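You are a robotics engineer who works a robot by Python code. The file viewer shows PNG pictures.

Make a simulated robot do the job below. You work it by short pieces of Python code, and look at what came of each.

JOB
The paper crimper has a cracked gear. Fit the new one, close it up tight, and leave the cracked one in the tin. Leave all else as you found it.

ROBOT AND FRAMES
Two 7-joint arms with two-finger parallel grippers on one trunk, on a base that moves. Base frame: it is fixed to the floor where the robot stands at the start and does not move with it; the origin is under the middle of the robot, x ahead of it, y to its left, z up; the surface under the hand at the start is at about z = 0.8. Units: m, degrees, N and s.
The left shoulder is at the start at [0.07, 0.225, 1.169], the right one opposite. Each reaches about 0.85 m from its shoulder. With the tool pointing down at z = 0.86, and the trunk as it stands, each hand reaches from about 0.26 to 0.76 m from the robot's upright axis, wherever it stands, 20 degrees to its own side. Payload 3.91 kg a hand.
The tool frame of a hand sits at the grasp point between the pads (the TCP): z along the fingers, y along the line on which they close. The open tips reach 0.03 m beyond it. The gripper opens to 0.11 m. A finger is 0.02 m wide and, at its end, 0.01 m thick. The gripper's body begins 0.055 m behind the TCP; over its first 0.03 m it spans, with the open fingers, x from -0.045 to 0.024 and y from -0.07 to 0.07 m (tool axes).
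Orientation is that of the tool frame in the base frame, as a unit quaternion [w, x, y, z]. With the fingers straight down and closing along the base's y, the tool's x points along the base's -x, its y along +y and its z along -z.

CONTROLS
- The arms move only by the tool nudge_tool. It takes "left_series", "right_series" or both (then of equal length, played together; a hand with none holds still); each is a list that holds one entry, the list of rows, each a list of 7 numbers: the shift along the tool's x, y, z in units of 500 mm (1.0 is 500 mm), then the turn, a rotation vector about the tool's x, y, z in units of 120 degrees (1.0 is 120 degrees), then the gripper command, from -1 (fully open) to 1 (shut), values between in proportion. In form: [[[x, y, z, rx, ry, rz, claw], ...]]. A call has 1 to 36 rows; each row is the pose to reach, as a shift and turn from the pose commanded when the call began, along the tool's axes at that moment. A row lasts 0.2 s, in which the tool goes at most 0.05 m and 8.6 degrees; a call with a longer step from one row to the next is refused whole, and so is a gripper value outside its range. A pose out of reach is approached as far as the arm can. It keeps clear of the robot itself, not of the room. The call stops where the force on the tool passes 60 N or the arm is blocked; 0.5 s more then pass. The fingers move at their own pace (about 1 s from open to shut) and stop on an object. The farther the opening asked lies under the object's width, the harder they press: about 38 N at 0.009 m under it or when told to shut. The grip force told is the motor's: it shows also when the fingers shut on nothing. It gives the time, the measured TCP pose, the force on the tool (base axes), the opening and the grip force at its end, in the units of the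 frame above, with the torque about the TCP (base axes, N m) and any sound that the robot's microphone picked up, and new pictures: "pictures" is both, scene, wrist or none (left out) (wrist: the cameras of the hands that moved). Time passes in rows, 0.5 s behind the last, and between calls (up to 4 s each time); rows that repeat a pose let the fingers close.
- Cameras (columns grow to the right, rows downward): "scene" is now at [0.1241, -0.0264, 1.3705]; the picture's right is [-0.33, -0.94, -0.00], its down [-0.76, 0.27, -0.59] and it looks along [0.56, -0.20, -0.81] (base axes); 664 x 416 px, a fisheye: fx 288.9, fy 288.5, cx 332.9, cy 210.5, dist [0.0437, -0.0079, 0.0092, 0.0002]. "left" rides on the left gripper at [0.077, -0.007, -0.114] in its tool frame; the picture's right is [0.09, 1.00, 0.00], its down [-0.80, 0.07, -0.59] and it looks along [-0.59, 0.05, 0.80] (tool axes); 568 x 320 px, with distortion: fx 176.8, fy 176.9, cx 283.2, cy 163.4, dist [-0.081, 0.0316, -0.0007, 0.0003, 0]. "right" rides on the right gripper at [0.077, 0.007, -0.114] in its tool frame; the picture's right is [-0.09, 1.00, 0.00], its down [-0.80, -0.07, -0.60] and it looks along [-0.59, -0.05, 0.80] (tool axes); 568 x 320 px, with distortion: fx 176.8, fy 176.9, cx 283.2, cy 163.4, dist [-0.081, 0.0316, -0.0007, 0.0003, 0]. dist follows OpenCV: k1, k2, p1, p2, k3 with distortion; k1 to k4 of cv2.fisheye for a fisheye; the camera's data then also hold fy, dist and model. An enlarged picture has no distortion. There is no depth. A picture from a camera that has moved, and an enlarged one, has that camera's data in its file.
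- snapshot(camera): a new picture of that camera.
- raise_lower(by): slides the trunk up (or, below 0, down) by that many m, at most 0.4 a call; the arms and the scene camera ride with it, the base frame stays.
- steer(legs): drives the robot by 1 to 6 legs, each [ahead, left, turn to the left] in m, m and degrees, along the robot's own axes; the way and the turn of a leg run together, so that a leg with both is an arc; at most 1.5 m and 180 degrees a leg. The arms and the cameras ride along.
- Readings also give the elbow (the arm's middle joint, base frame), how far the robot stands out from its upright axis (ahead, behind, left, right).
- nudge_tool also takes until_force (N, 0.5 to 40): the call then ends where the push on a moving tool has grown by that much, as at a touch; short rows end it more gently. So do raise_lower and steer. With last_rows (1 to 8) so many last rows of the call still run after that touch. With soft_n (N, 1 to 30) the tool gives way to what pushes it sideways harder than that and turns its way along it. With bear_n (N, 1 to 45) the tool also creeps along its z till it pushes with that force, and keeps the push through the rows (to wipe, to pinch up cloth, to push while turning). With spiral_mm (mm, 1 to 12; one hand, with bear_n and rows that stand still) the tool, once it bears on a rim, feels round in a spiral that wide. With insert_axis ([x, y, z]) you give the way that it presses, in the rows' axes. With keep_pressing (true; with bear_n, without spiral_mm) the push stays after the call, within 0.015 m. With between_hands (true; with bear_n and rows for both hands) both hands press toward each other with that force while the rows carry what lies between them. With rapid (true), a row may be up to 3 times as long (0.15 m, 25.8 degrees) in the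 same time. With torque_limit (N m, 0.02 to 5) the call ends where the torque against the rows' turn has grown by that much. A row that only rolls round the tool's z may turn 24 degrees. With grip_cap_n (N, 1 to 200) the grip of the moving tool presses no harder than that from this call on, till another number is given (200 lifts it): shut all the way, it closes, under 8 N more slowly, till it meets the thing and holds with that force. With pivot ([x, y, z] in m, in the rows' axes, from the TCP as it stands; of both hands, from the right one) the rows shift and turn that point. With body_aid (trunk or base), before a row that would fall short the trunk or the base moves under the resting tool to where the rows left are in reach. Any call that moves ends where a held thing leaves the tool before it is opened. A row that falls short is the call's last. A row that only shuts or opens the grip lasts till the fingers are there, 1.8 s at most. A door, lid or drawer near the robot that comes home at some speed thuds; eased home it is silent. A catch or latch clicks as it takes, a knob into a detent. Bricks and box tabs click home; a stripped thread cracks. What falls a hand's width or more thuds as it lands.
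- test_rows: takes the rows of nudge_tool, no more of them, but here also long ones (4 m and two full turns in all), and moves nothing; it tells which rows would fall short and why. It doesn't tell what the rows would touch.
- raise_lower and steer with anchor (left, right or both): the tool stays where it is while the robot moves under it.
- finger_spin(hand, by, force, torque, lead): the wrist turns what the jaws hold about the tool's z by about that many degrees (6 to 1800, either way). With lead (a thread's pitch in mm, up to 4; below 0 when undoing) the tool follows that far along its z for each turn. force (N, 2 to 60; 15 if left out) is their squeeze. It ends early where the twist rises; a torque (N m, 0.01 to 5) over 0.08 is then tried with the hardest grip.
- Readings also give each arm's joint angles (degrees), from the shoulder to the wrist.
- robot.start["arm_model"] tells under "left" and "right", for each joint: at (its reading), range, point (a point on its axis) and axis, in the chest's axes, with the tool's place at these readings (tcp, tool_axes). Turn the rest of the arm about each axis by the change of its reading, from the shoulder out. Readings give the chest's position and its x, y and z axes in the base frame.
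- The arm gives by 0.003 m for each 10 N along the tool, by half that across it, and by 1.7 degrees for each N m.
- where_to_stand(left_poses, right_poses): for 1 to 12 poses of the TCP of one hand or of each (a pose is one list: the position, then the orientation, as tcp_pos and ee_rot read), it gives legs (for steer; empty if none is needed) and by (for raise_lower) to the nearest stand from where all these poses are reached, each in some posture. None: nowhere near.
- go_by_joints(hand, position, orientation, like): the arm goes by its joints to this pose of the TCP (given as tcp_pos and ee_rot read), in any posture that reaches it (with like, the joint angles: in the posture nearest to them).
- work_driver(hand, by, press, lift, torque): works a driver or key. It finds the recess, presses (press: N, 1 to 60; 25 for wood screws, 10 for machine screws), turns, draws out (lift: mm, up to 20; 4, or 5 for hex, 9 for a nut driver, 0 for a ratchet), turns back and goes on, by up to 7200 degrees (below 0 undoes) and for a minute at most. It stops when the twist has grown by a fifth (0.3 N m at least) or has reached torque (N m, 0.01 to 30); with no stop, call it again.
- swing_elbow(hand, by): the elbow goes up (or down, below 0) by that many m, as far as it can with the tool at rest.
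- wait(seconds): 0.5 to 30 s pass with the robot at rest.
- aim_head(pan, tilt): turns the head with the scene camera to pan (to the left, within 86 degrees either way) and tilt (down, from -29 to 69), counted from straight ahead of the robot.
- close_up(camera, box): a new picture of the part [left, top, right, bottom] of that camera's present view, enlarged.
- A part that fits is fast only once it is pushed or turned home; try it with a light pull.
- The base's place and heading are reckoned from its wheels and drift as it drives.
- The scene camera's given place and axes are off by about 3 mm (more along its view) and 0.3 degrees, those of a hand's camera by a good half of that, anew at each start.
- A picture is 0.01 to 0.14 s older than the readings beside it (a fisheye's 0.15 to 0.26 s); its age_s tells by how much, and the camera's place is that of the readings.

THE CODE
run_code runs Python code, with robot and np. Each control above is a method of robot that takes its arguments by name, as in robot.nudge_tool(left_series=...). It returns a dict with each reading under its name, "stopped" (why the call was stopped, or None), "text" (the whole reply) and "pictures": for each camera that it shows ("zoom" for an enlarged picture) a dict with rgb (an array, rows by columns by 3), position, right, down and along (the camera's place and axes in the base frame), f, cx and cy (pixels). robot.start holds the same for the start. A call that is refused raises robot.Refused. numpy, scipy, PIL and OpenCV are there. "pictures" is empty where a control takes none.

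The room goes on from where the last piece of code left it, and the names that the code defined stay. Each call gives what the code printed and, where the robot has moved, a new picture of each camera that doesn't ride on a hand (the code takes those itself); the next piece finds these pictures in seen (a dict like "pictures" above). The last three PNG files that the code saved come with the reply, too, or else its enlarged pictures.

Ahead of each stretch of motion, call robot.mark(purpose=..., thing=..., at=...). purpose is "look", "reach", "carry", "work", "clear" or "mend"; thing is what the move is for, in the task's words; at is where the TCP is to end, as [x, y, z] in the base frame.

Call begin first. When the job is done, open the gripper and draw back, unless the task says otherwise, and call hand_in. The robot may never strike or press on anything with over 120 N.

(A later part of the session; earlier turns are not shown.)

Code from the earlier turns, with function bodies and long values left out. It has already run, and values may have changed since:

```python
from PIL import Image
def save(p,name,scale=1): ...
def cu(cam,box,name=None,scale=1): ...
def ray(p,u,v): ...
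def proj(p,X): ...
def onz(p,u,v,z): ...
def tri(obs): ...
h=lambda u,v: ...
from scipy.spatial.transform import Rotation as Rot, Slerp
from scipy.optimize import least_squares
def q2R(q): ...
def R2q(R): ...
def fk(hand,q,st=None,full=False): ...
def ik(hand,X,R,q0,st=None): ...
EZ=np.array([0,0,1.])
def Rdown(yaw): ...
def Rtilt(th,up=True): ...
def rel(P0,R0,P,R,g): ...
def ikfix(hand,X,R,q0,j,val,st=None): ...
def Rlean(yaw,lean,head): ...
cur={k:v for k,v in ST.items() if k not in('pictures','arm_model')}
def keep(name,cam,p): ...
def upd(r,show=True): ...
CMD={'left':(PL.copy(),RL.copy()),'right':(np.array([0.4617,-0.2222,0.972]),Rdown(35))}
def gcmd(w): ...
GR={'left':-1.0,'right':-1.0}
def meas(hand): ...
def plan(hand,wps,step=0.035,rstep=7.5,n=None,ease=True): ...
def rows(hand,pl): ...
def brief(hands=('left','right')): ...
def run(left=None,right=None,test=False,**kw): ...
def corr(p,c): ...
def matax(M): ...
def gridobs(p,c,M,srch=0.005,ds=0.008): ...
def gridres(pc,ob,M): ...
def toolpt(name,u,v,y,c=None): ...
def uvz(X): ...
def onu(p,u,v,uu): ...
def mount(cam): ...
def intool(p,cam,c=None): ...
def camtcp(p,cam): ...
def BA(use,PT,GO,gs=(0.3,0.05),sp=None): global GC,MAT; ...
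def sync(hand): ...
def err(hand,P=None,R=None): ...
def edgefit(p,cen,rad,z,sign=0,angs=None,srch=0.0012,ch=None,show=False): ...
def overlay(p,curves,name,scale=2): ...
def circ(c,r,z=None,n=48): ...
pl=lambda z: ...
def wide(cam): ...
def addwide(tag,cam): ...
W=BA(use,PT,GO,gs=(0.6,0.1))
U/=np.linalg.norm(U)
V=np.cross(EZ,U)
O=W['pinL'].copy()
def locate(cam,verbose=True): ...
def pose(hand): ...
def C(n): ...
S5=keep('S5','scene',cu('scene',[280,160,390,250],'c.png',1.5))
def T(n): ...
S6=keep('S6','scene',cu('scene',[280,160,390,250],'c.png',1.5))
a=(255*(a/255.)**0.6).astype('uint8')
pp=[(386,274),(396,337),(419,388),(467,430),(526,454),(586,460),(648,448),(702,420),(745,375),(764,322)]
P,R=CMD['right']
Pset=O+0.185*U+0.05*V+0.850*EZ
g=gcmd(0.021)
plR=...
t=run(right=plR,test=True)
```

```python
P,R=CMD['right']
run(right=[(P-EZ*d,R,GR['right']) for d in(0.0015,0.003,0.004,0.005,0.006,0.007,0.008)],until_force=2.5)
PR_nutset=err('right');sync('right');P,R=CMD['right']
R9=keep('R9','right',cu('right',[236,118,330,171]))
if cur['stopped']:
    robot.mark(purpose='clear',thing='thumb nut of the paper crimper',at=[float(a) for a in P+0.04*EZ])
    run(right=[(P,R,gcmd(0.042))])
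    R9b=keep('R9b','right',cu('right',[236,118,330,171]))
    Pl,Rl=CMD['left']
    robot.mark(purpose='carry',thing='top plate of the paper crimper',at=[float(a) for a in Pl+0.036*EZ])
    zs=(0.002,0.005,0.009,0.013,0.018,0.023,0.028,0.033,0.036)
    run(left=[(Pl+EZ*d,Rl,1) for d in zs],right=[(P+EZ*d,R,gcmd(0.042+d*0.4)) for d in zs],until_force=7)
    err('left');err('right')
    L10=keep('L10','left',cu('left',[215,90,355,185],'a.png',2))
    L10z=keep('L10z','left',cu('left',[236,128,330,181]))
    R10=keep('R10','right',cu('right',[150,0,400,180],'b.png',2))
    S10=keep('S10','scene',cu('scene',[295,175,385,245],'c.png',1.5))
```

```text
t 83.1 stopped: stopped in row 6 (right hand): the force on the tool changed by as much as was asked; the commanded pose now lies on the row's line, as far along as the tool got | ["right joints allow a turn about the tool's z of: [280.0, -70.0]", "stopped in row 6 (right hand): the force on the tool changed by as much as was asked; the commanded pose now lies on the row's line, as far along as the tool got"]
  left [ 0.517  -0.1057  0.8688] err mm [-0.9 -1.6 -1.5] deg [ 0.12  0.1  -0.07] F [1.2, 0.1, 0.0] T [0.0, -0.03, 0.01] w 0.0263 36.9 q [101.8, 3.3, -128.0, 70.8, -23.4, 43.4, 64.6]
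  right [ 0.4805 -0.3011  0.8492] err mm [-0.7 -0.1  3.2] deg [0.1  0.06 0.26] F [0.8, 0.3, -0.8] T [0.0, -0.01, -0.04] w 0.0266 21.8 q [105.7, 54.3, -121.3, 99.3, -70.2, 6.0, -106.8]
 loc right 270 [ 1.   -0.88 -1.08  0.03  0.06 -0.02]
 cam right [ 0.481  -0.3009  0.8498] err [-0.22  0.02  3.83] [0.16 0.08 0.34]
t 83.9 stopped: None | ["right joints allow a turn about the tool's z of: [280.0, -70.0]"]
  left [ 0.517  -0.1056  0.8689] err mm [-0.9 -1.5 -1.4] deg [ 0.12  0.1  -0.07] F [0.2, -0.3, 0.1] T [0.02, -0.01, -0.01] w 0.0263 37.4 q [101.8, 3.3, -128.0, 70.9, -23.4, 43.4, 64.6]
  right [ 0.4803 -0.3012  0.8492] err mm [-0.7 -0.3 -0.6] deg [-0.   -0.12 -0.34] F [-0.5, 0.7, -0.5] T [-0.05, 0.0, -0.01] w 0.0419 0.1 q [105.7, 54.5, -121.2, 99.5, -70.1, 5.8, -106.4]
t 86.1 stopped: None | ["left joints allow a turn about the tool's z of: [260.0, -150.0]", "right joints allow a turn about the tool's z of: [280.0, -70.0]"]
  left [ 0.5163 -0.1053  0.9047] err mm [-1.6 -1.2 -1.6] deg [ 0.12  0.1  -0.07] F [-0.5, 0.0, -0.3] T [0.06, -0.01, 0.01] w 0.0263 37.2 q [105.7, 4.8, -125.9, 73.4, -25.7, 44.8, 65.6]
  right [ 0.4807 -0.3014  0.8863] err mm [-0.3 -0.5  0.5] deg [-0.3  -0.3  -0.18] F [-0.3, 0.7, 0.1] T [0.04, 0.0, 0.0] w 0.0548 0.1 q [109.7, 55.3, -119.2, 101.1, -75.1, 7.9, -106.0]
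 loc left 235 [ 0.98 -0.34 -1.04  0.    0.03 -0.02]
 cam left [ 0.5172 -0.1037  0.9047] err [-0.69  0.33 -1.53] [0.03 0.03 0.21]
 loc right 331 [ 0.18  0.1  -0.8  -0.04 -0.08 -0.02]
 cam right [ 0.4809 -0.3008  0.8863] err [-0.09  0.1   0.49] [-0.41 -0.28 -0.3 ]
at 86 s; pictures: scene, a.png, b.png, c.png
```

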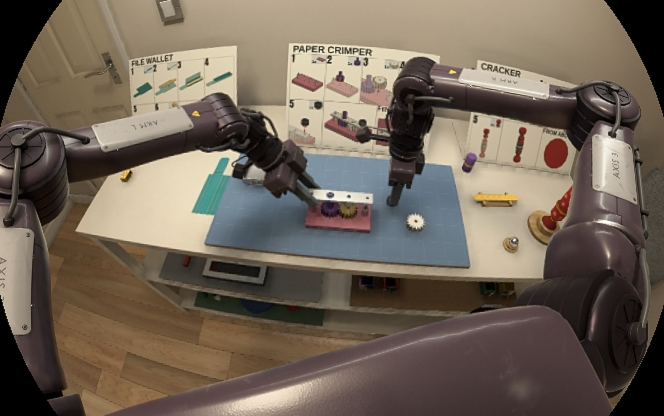

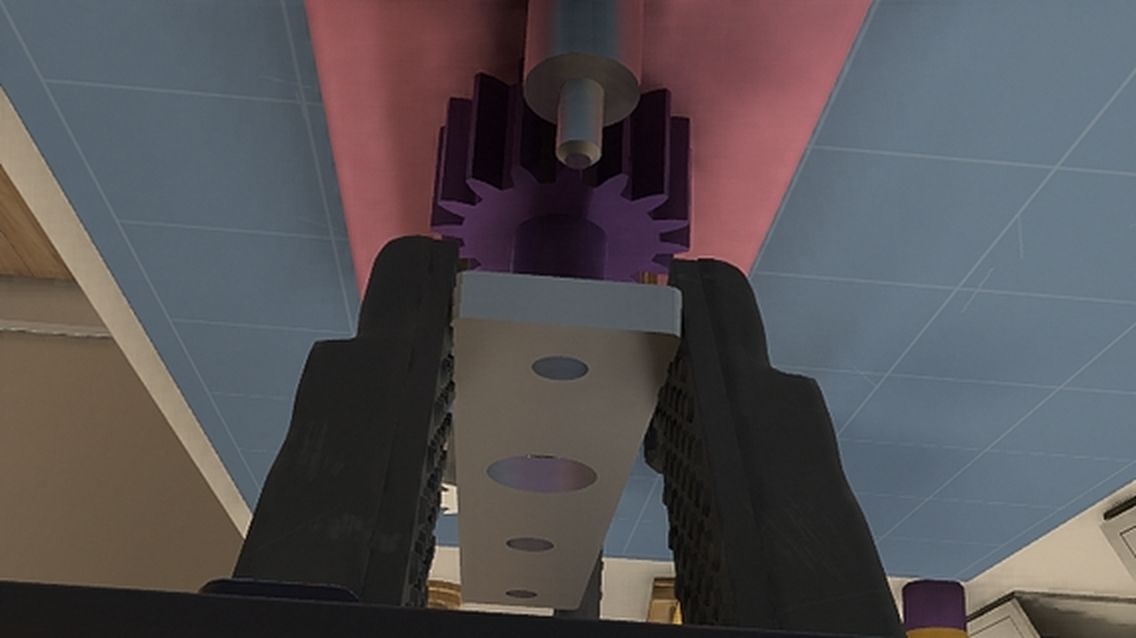

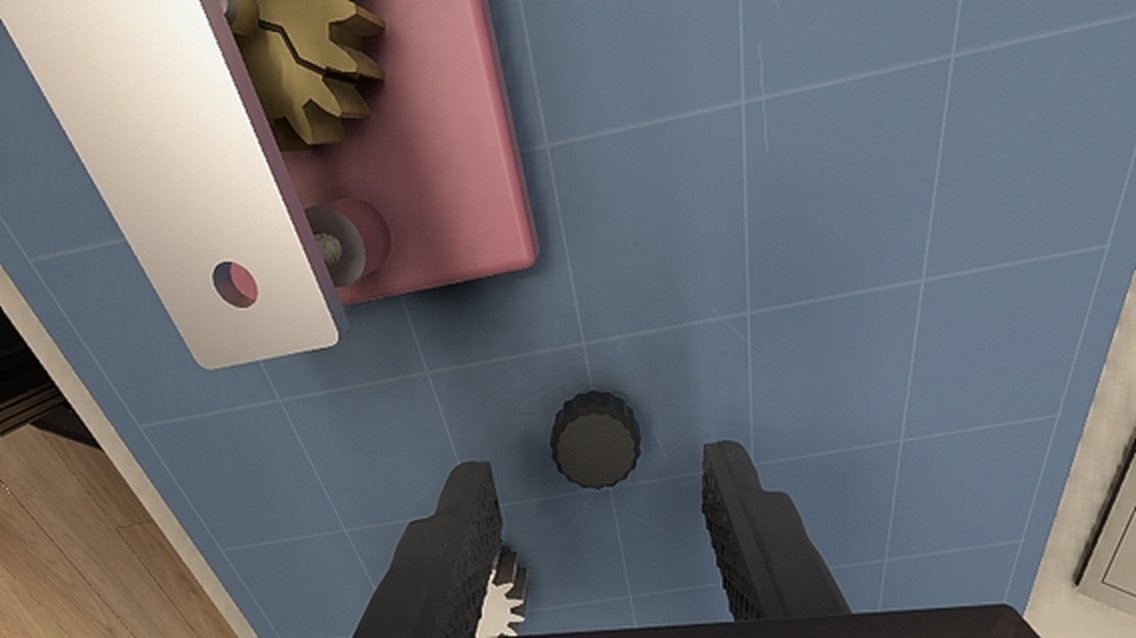

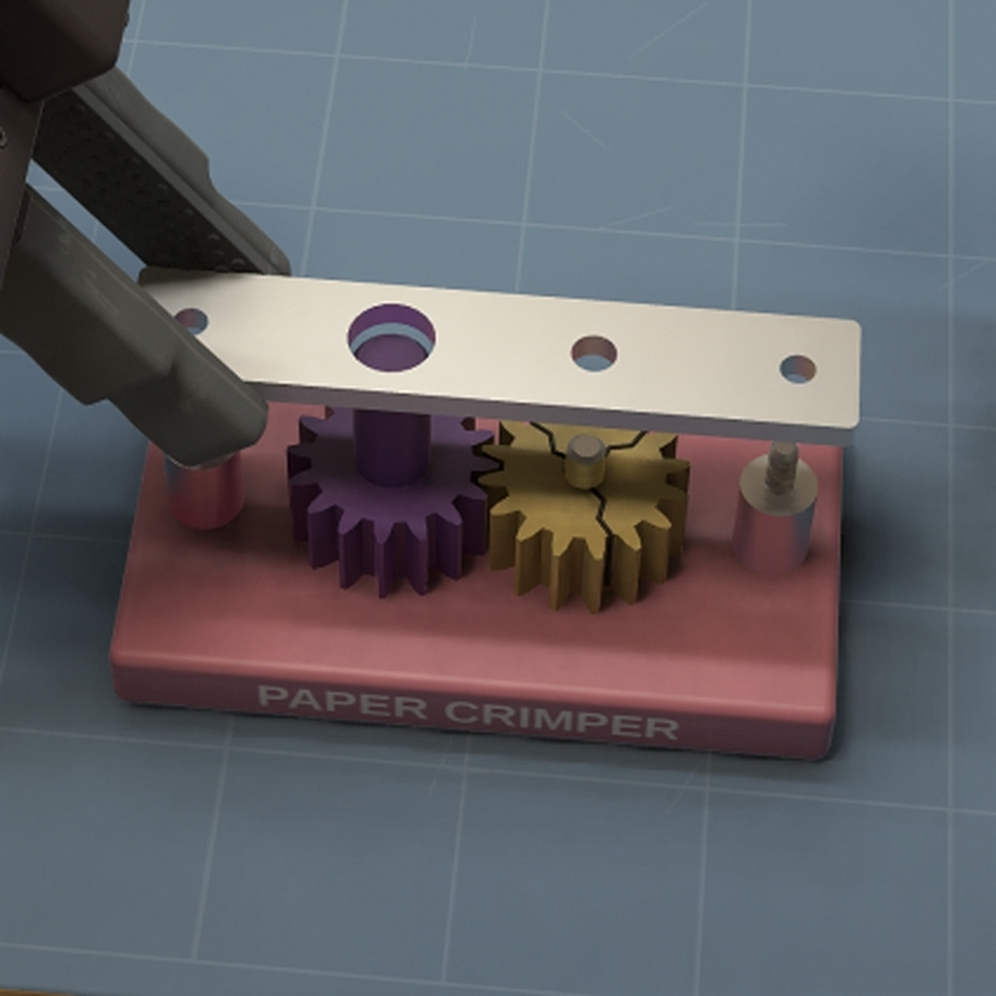

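```python
PL_up=pose('left');PLcmd_up=CMD['left']
Pl,Rl=CMD['left'];P,R=CMD['right']
Ppark=Pl-0.20*U-0.09*V+0.01*EZ
Pax=np.r_[W['axle'][:2]+[0.0004,0.0],0.864]
plL=plan('left',[(Pl-0.05*U-0.015*V+0.008*EZ,Rl,1),(Ppark,Rl,1)],step=0.03)
plR=plan('right',[(P+0.018*EZ-0.02*U-0.004*V,Rdown(241),gcmd(0.058)),(Pax+0.042*EZ+0.012*U+0.003*V,Rdown(244),gcmd(0.058)),(Pax+0.024*EZ,Rdown(244.3),gcmd(0.058))],n=len(plL))
robot.mark(purpose='reach',thing='cracked gear',at=[float(a) for a in Pax])
t=run(left=plL,right=plR,test=True)
if 'every row' in t:
    run(left=plL,right=plR);err('right')
    R11=keep('R11','right',cu('right',[215,70,350,160],'a.png',2))
    R11z=keep('R11z','right',cu('right',[236,100,330,153],'b.png',2))
    S11=keep('S11','scene',cu('scene',[295,175,385,245],'c.png',1.5));locate('scene')
```

```text
10 every row is in reach
t 89.2 stopped: None | ["left joints allow a turn about the tool's z of: [220.0, -150.0]", "right joints allow a turn about the tool's z of: [260.0, -90.0]"]
  left [0.5176 0.1135 0.9153] err mm [-3.5 -1.7 -1. ] deg [0.13 0.15 0.08] F [-0.2, 0.6, -1.0] T [0.02, -0.02, -0.02] w 0.0263 37.4 q [111.1, 34.0, -129.1, 86.1, -42.0, 48.9, 38.4]
  right [ 0.4801 -0.1835  0.8868] err mm [-0.8  0.8 -1.2] deg [-0.29 -0.18 -0.45] F [0.5, 0.3, -0.6] T [-0.02, 0.0, 0.03] w 0.058 0.2 q [108.5, 38.8, -117.4, 103.1, -71.7, 9.9, -91.5]
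 loc right 213 [-0.02 -1.15  1.26  0.11 -0.01 -0.13]
 cam right [ 0.48   -0.1826  0.8878] err [-0.93  1.61 -0.19] [-0.31 -0.08 -0.28]
 loc scene 586 [-0.14 -0.24  0.02 -0.03 -0.01 -0.01]
at 89 s; pictures: scene, a.png, b.png, c.png
```

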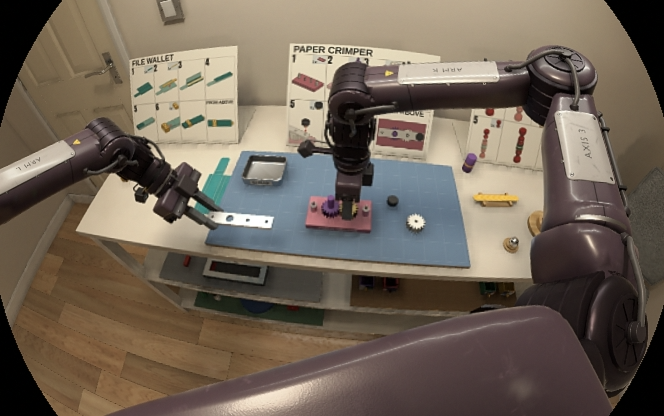

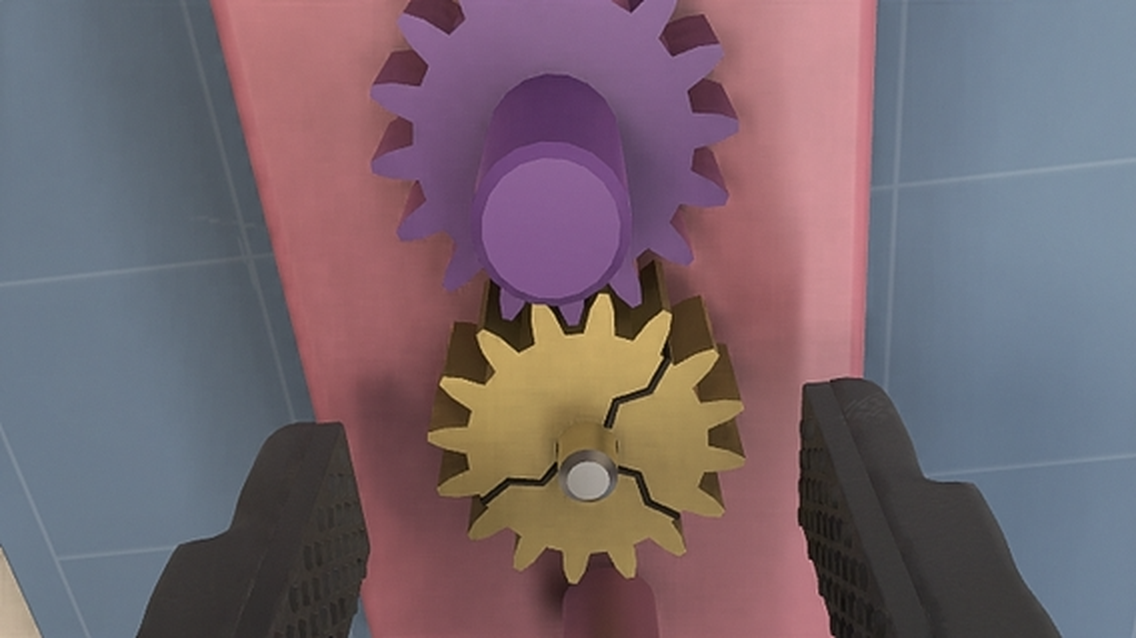

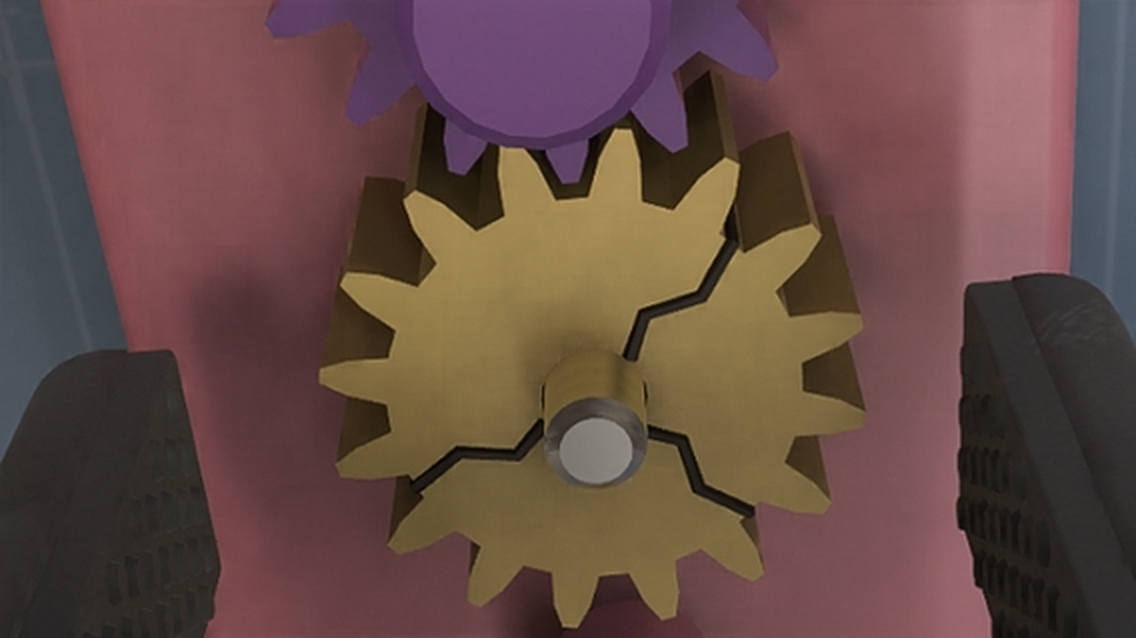

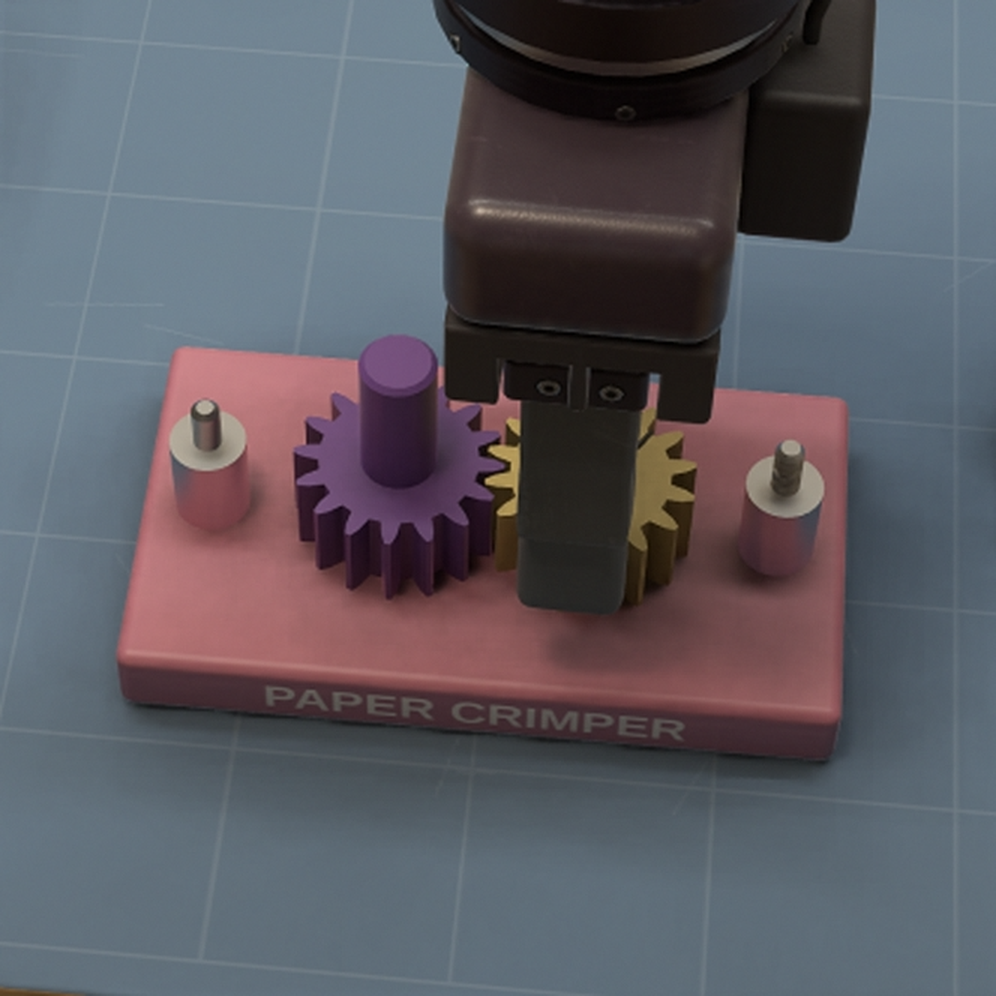

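```python
def gearfit(p,tips,z):
    E=np.array([onz(p,*h(u,v),z) for u,v in tips])[:,:2]
    s=least_squares(lambda x:(np.linalg.norm(E-x[:2],axis=1)-x[2])*1000,np.r_[E.mean(0),0.0225])
    a=np.arctan2(*(E-s.x[:2]).T[::-1]);m=np.exp(16j*a).mean()
    return np.r_[s.x[:2],z],round(s.x[2]*1000,2),round(np.degrees(np.angle(m))/16%22.5,2),round(abs(m),3),round(float(np.std(s.fun)),2)
tips=[(508,146),(623,127),(731,160),(816,229),(861,321),(865,418),(827,506),(758,577),(668,618),(570,627),(474,603),(393,548),(338,470),(319,377),(344,280),(409,196)]
for z in(0.849,0.850,0.851): print(gearfit(C('R11z'),tips,z))
print(edgefit(C('R11z'),W['axle'],0.0028,0.8587,-1,srch=0.0009))
for k,o in {'stud':[(C('S11'),791/1.5-.17,448/1.5-.17)],'pin':[(C('S11'),204/1.5-.17,407/1.5-.17)]}.items(): print(k,[uvz(onz(*o[0],z)) for z in(0.8616,0.863,0.864)])
print('purple',onz(C('R11'),*h(551,224),0.8811),W['purple'])
S_t2=keep('S_t2','scene',cu('scene',[230,140,300,200],'a.png'))
Lt=keep('Lt','left',cu('left',[330,30,560,170],'b.png',2))
save(robot.snapshot(camera='right')['pictures']['right'],'c.png',2)
```

```text
(array([ 0.4805, -0.185 ,  0.849 ]), np.float64(22.11), np.float64(8.93), np.float64(0.998), 0.1)
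(array([ 0.4807, -0.1845,  0.85  ]), np.float64(21.97), np.float64(8.93), np.float64(0.998), 0.1)
(array([ 0.481 , -0.1841,  0.851 ]), np.float64(21.83), np.float64(8.93), np.float64(0.998), 0.1)
(array([ 0.4807, -0.1846,  0.8587]), np.float64(2.81), 0.002)
stud [array([119.8,   1.6, 861.6]), array([119.7,   0.5, 863. ]), array([119.7,  -0.3, 864. ])]
pin [array([ -0.1,  -0.2, 861.6]), array([  0.2,  -1.3, 863. ]), array([  0.3,  -2. , 864. ])]
purple [ 0.4978 -0.1479  0.8811] [ 0.4973 -0.1482  0.8811]
at 89 s; pictures: a.png, b.png, c.png
```

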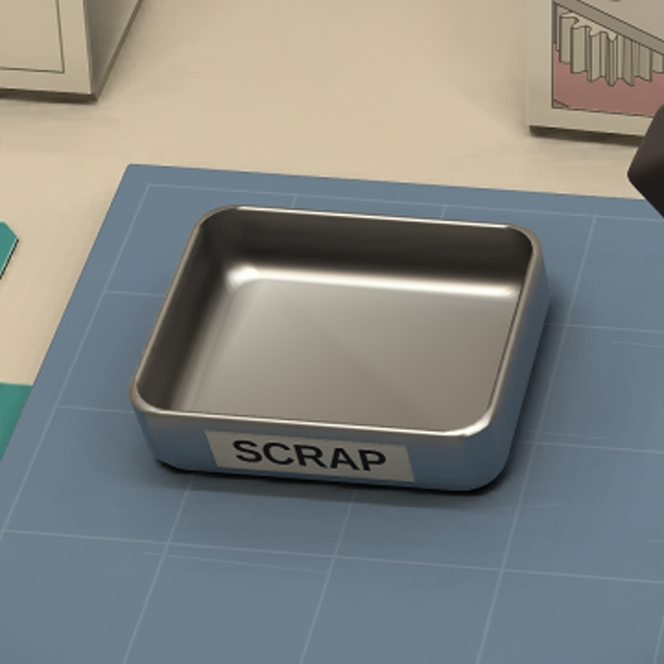

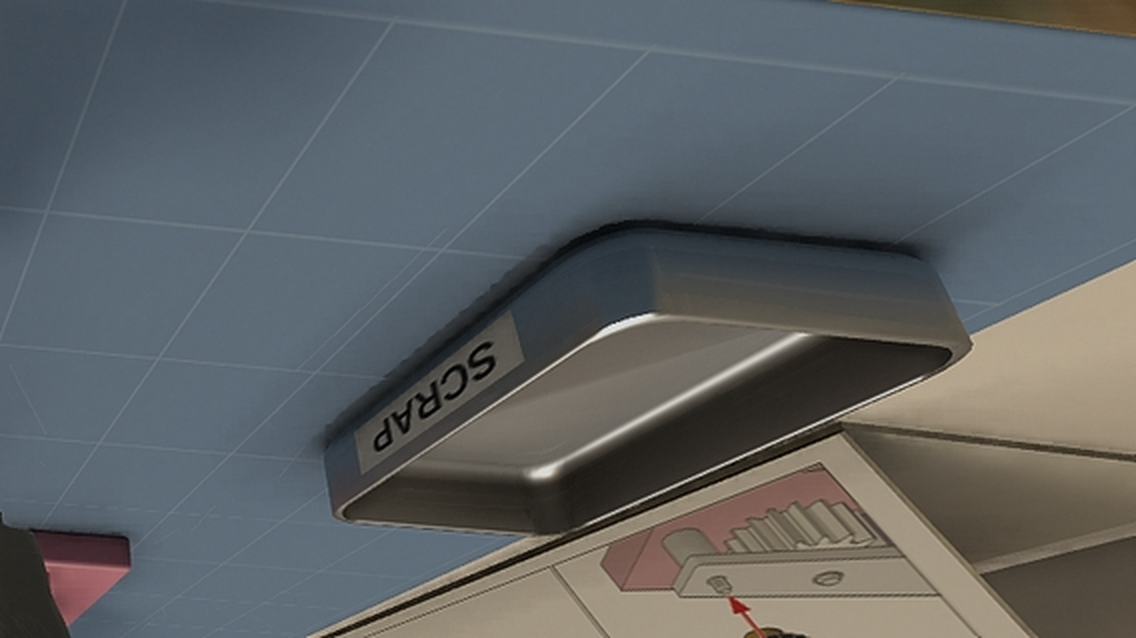

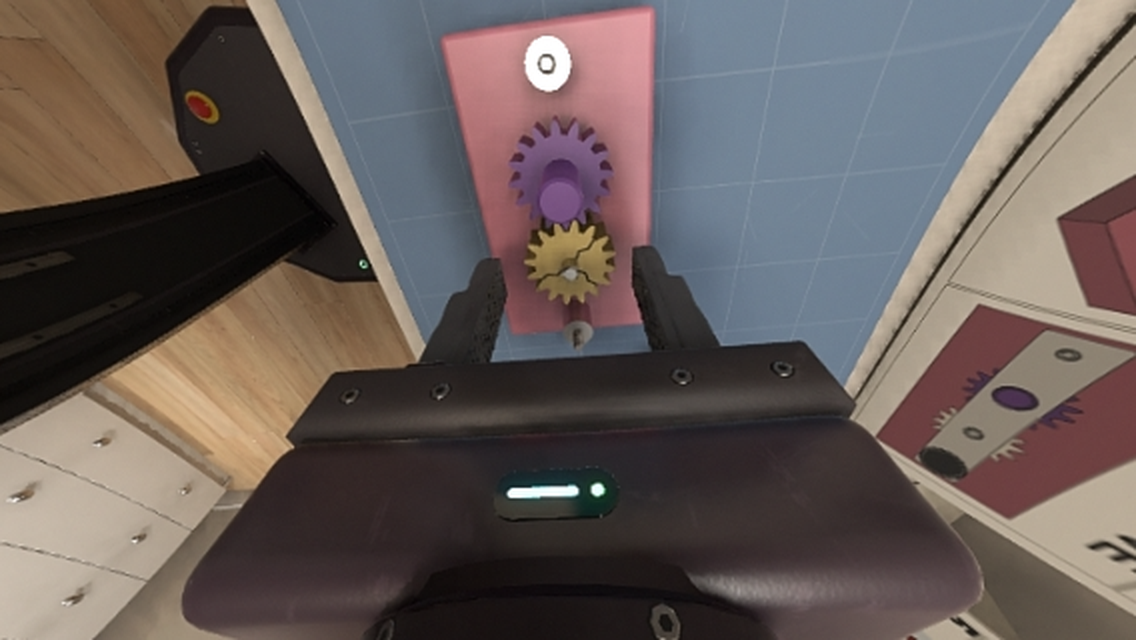

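```python
pose('left')
for z in(0.834,0.837,0.84):
    print(z,[uvz(onz(C('S_t2'),u,v,z)) for u,v in[(310,424),(370,214),(165,300),(520,330)]],[uvz(onz(C('Lt'),*h(u,v),z)) for u,v in[(480,408),(800,444),(800,330),(440,529)]])
AX=np.array([0.4807,-0.1846,0.0])
sync('right')
Pax=AX+0.8655*EZ
plR=plan('right',[(Pax+0.012*EZ,Rdown(245.2),gcmd(0.055)),(Pax,Rdown(245.2),gcmd(0.051))],step=0.01,n=4)
run(right=plR);err('right')
R12=keep('R12','right',cu('right',[236,112,330,165],'b.png',2))
```

```text
loc left 219 [ 0.72  0.07  0.19 -0.06  0.   -0.01]
0.834 [array([-149.6,   79.7,  834. ]), array([-153.2,  168.6,  834. ]), array([-206.4,  125.1,  834. ]), array([-96.2, 123.7, 834. ])] [array([-158.4,   81.2,  834. ]), array([-154.9,  181.9,  834. ]), array([-197.5,  125.6,  834. ]), array([-85.6, 129.4, 834. ])]
0.837 [array([-148.3,   77.1,  837. ]), array([-151.9,  165.5,  837. ]), array([-204.8,  122.2,  837. ]), array([-95.2, 120.8, 837. ])] [array([-162.4,   77.1,  837. ]), array([-158.9,  175.5,  837. ]), array([-200.6,  120.5,  837. ]), array([-91.3, 124.1, 837. ])]
0.84 [array([-147. ,   74.5,  840. ]), array([-150.5,  162.4,  840. ]), array([-203.2,  119.3,  840. ]), array([-94.1, 117.9, 840. ])] [array([-166.4,   72.9,  840. ]), array([-163.,  169.,  840.]), array([-203.6,  115.3,  840. ]), array([-96.9, 118.9, 840. ])]
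t 90.5 stopped: None | ["right joints allow a turn about the tool's z of: [270.0, -90.0]"]
  left [0.5176 0.1135 0.9154] err mm [-3.5 -1.7 -0.9] deg [0.13 0.15 0.08] F [0.3, 0.3, 0.2] T [0.02, -0.03, -0.01] w 0.0263 37.3 q [111.1, 34.1, -129.1, 86.2, -42.0, 48.9, 38.5]
  right [ 0.4801 -0.1858  0.864 ] err mm [-0.6 -1.2 -1.5] deg [ 0.16 -0.03  0.15] F [-0.6, -0.3, 1.2] T [0.03, 0.0, 0.01] w 0.052 0.1 q [105.9, 38.7, -118.5, 101.7, -69.2, 8.3, -93.9]
 loc right 167 [ 1.31  0.1  -0.04 -0.01  0.01 -0.01]
 cam right [ 0.4819 -0.1845  0.8658] err [1.24 0.08 0.26] [ 0.19 -0.01  0.14]
at 90 s; pictures: scene, b.png
```

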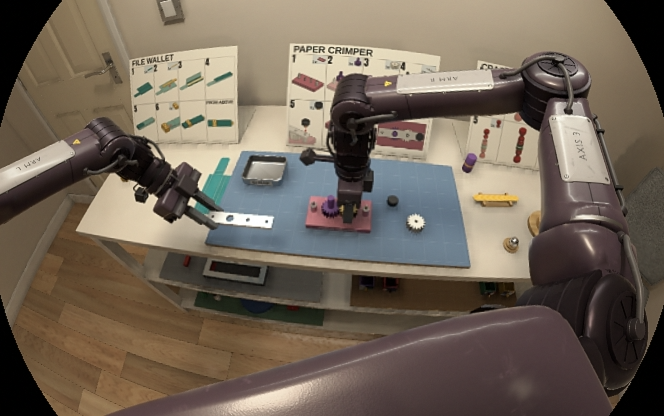

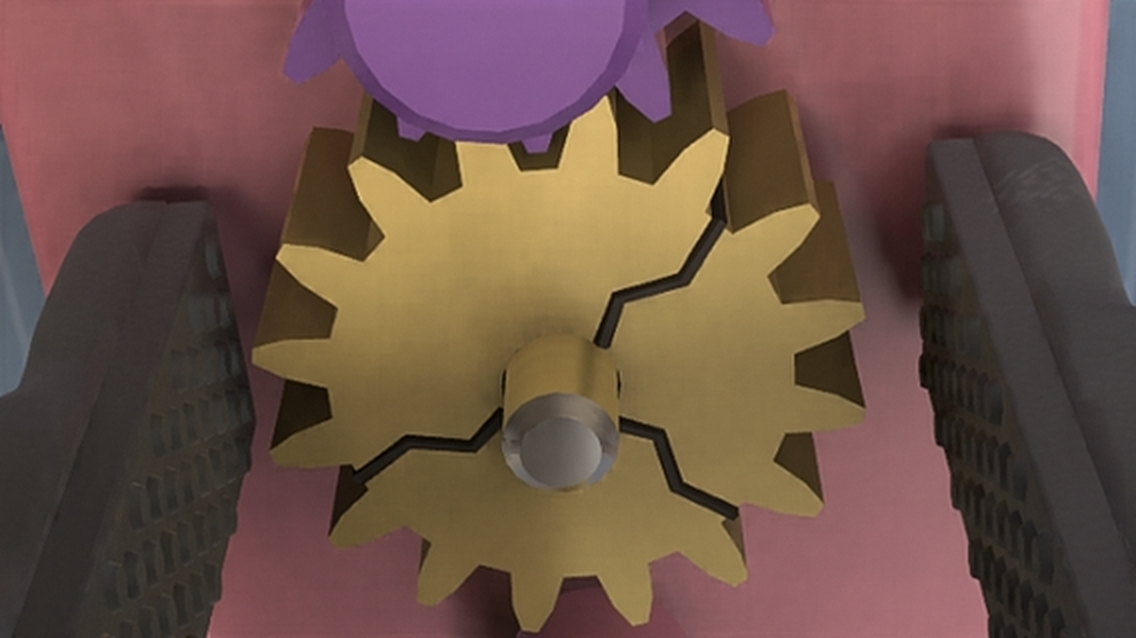

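```python
tips=[(720,131),(815,208),(862,310),(865,415),(820,507),(741,583),(638,625),(529,632),(424,603),(334,542),(272,457),(252,356),(280,250),(356,161)]
gf=gearfit(T('R12'),tips,0.0158);print(gf, gearfit(C('R12'),tips,0.850))
P,R=CMD['right'];d=R@np.r_[gf[0][:2],0];print(d)
run(right=[(P+d,R,gcmd(0.048)),(P+d,R,gcmd(0.043)),(P+d,R,gcmd(0.038))]);err('right')
R13=keep('R13','right',cu('right',[236,112,330,165],'b.png',2))
```

```text
(array([-0.0004, -0.0012,  0.0158]), np.float64(21.95), np.float64(11.53), np.float64(0.996), 0.09) (array([ 0.4807, -0.1844,  0.85  ]), np.float64(21.93), np.float64(8.84), np.float64(0.996), 0.08)
[-0.0012  0.0001  0.    ]
t 91.6 stopped: None | ["right joints allow a turn about the tool's z of: [270.0, -90.0]"]
  left [0.5176 0.1135 0.9153] err mm [-3.5 -1.7 -1. ] deg [0.13 0.15 0.08] F [0.9, 0.1, -0.6] T [0.01, -0.03, 0.06] w 0.0263 37.4 q [111.1, 34.0, -129.1, 86.2, -42.0, 48.9, 38.4]
  right [ 0.4794 -0.1858  0.8656] err mm [-0.1 -1.3  0.1] deg [0.25 0.03 0.15] F [0.2, -0.4, 0.2] T [0.01, -0.04, 0.0] w 0.0423 20.1 q [106.0, 38.8, -118.5, 101.8, -69.3, 8.4, -93.8]
 loc right 169 [ 0.33  0.76  0.79 -0.06 -0.09  0.03]
 cam right [ 0.481  -0.1844  0.8661] err [1.58 0.1  0.64] [0.18 0.19 0.12]
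at 92 s; pictures: scene, b.png
```

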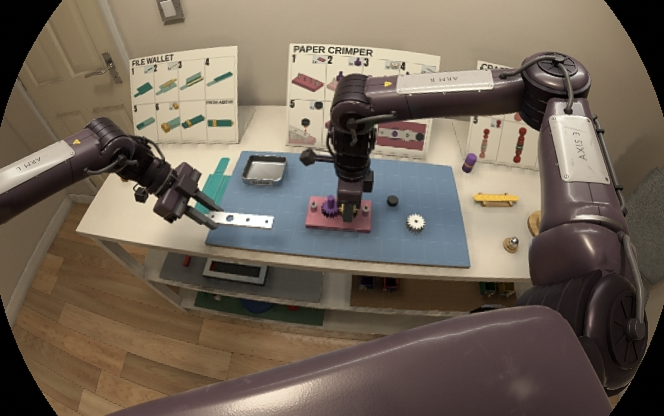

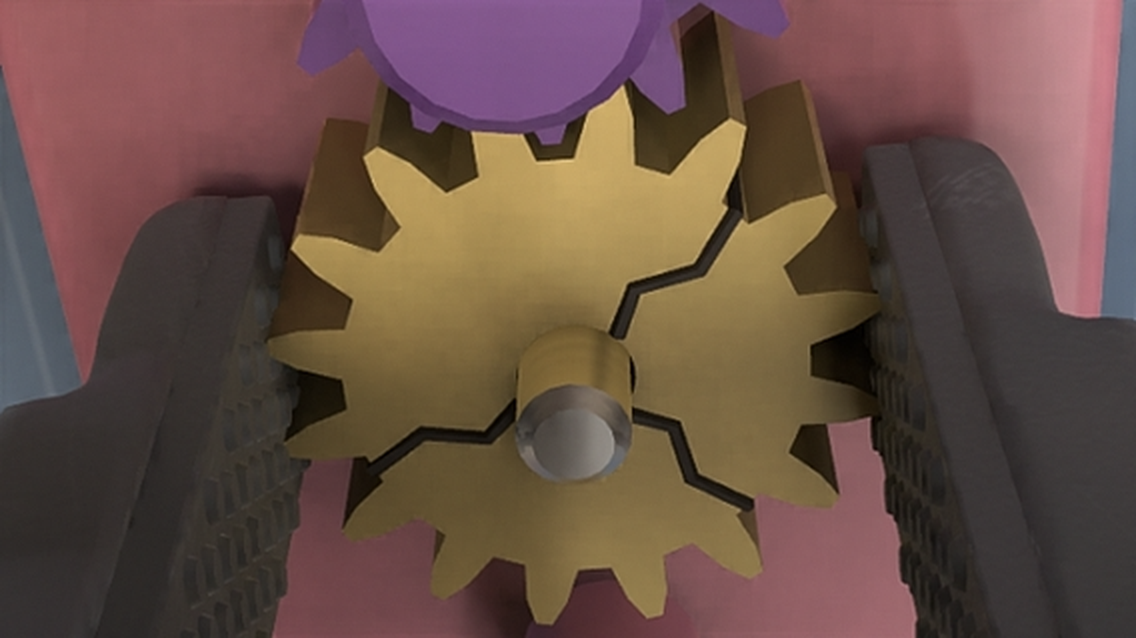

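```python
PR_gear=pose('right');P,R=CMD['right'];g=GR['right']
Rt=Rlean(187,16,10);Gc=O-0.146*U+0.120*V+0.8297*EZ;Ptin=Gc-0.026*Rt[:,2]
robot.mark(purpose='carry',thing='cracked gear',at=[float(a) for a in Ptin])
run(right=[(P+EZ*d,R,g) for d in(0.002,0.006,0.011,0.016,0.021,0.026,0.031,0.034)],until_force=7);err('right')
R14=keep('R14','right',cu('right',[236,112,330,165],'b.png',2))
R14b=keep('R14b','right',cu('right',[215,50,350,140],'a.png',2))
S14=keep('S14','scene',cu('scene',[295,175,385,245],'c.png',1.5))
P,R=CMD['right'];sl_=Slerp([0,1],Rot.from_matrix([R,Rt]))
plR=plan('right',[(P+0.024*EZ+0.015*V,sl_(0.05).as_matrix(),g),(P+0.032*EZ+0.065*V-0.06*U,sl_(0.35).as_matrix(),g),(Ptin+0.048*EZ+0.012*U-0.003*V,sl_(0.97).as_matrix(),g),(Ptin+0.008*EZ,Rt,g)],step=0.028)
run(right=plR,test=True);print(Ptin)
```

```text
t 93.8 stopped: None | ["right joints allow a turn about the tool's z of: [270.0, -90.0]"]
  left [0.5177 0.1135 0.9153] err mm [-3.4 -1.7 -1. ] deg [0.13 0.15 0.08] F [-0.2, 0.6, -0.8] T [0.03, 0.01, 0.0] w 0.0263 37.3 q [111.1, 34.0, -129.1, 86.1, -42.0, 48.9, 38.4]
  right [ 0.4812 -0.1855  0.8984] err mm [ 1.7 -1.  -1.1] deg [0.19 0.12 0.3 ] F [-0.4, 0.2, -0.1] T [0.04, 0.0, 0.0] w 0.0423 19.7 q [109.5, 39.9, -116.5, 103.3, -73.0, 11.3, -93.7]
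 loc right 237 [ 0.22  0.1   0.24 -0.   -0.03 -0.11]
 cam right [ 0.4809 -0.1856  0.8996] err [ 1.38 -1.09  0.09] [0.18 0.2  0.11]
14 every row is in reach
[ 0.6778 -0.032   0.8547]
at 94 s; pictures: scene, b.png, a.png, c.png
```

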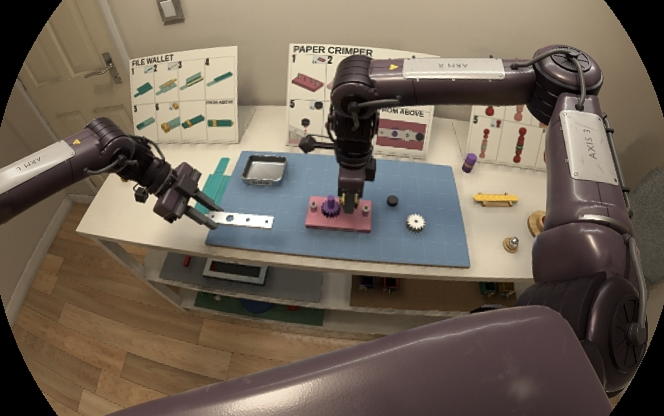

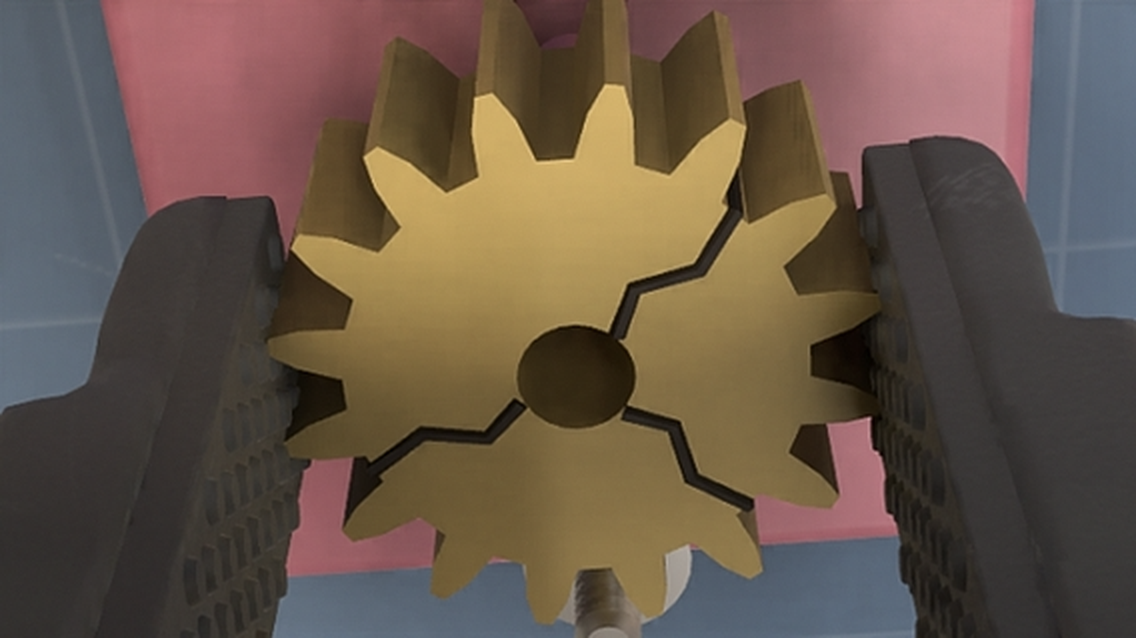

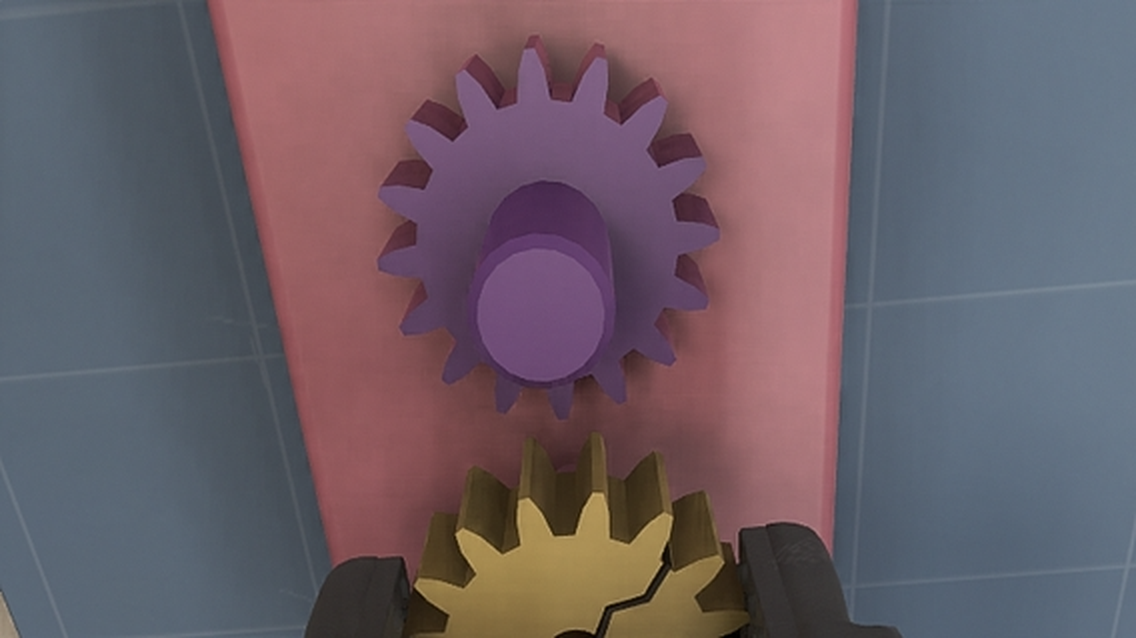

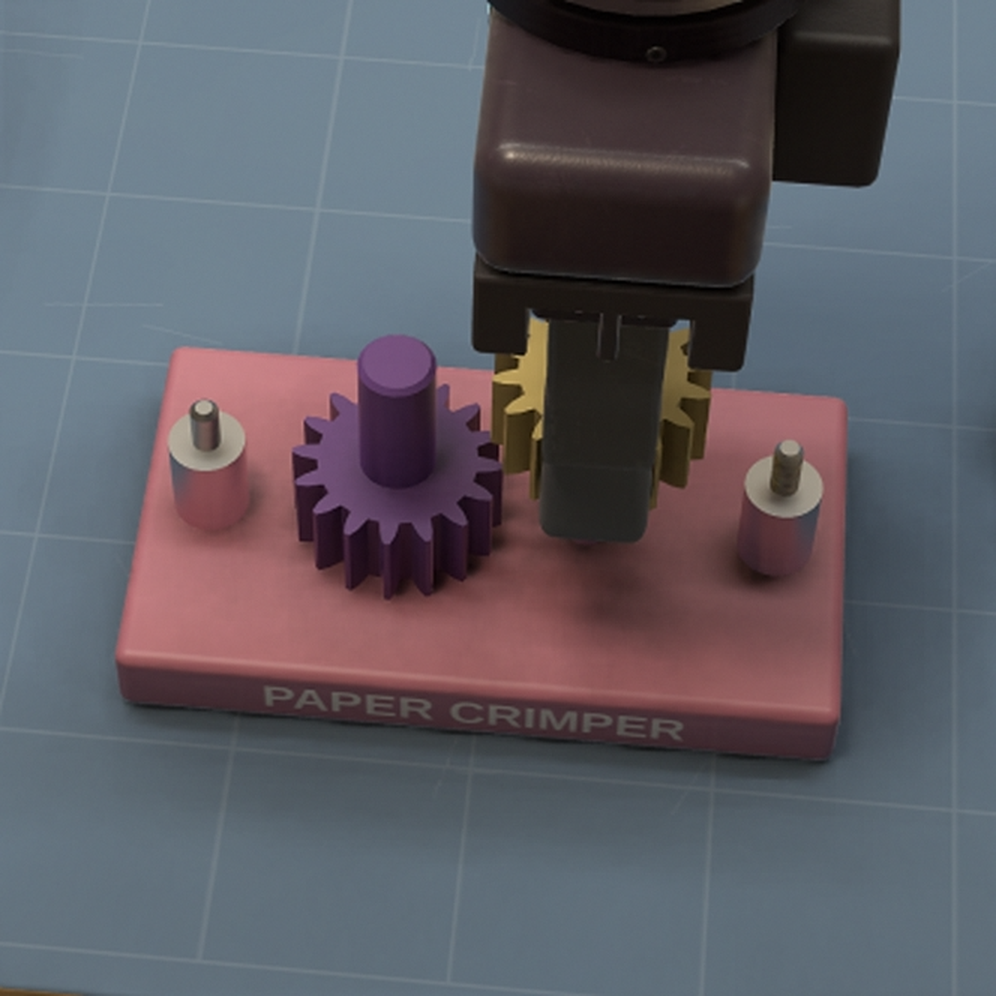

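```python
run(right=plR)
if not cur['stopped']:
    P,R=CMD['right']
    run(right=[(P-EZ*d,R,GR['right']) for d in(0.003,0.005,0.007,0.0085,0.010,0.0115,0.013)],until_force=2.5)
err('right')
R15=keep('R15','right',cu('right',[190,70,380,190],'a.png',2))
S15=keep('S15','scene',cu('scene',[215,90,335,210],'c.png',1.5))
S15c=keep('S15c','scene',cu('scene',[295,170,435,250],'b.png',1.5))
S15g=keep('S15g','scene',cu('scene',[375,185,465,265]));S15z=keep('S15z','scene',cu('scene',[295,175,385,245]));locate('scene')
```

```text
t 97.7 stopped: None | ["right joints allow a turn about the tool's z of: [360.0, -150.0]"]
  left [0.5176 0.115  0.9147] err mm [-3.5 -0.2 -1.6] deg [0.04 0.09 0.11] F [-1.3, 0.3, 0.0] T [0.02, 0.03, 0.01] w 0.0263 37.3 q [111.4, 34.2, -129.0, 86.4, -42.1, 48.9, 38.5]
  right [ 0.6786 -0.035   0.8636] err mm [ 0.8 -3.   0.9] deg [-0.07 -0.09 -0.06] F [0.4, 1.2, 0.2] T [0.01, 0.02, -0.01] w 0.0423 19.4 q [93.6, 0.4, -113.5, 44.7, -62.4, 9.1, -47.8]
t 99.3 stopped: stopped in row 5 (right hand): the force on the tool changed by as much as was asked; the commanded pose now lies on the row's line, as far along as the tool got | ["right joints allow a turn about the tool's z of: [360.0, -150.0]", "stopped in row 5 (right hand): the force on the tool changed by as much as was asked; the commanded pose now lies on the row's line, as far along as the tool got"]
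  left [0.5176 0.115  0.9146] err mm [-3.5 -0.2 -1.7] deg [0.04 0.09 0.11] F [0.5, 0.5, -0.5] T [0.02, -0.04, 0.03] w 0.0263 37.8 q [111.4, 34.2, -129.0, 86.4, -42.1, 48.9, 38.5]
  right [ 0.6773 -0.0336  0.8552] err mm [-0.5 -1.6  5.5] deg [-0.07 -0.09 -0.06] F [-0.3, -1.2, 1.2] T [0.01, -0.01, -0.02] w 0.0423 19.7 q [92.8, 0.2, -113.8, 44.1, -61.8, 8.8, -47.9]
 loc right 127 [-0.13  0.51  0.11 -0.04  0.04 -0.02]
 cam right [ 0.6779 -0.0346  0.8558] err [ 0.14 -2.54  6.09] [-0.06  0.2  -0.1 ]
 loc scene 616 [ 0.03 -0.18 -0.17 -0.02 -0.02 -0.01]
at 99 s; pictures: scene, a.png, c.png, b.png
```

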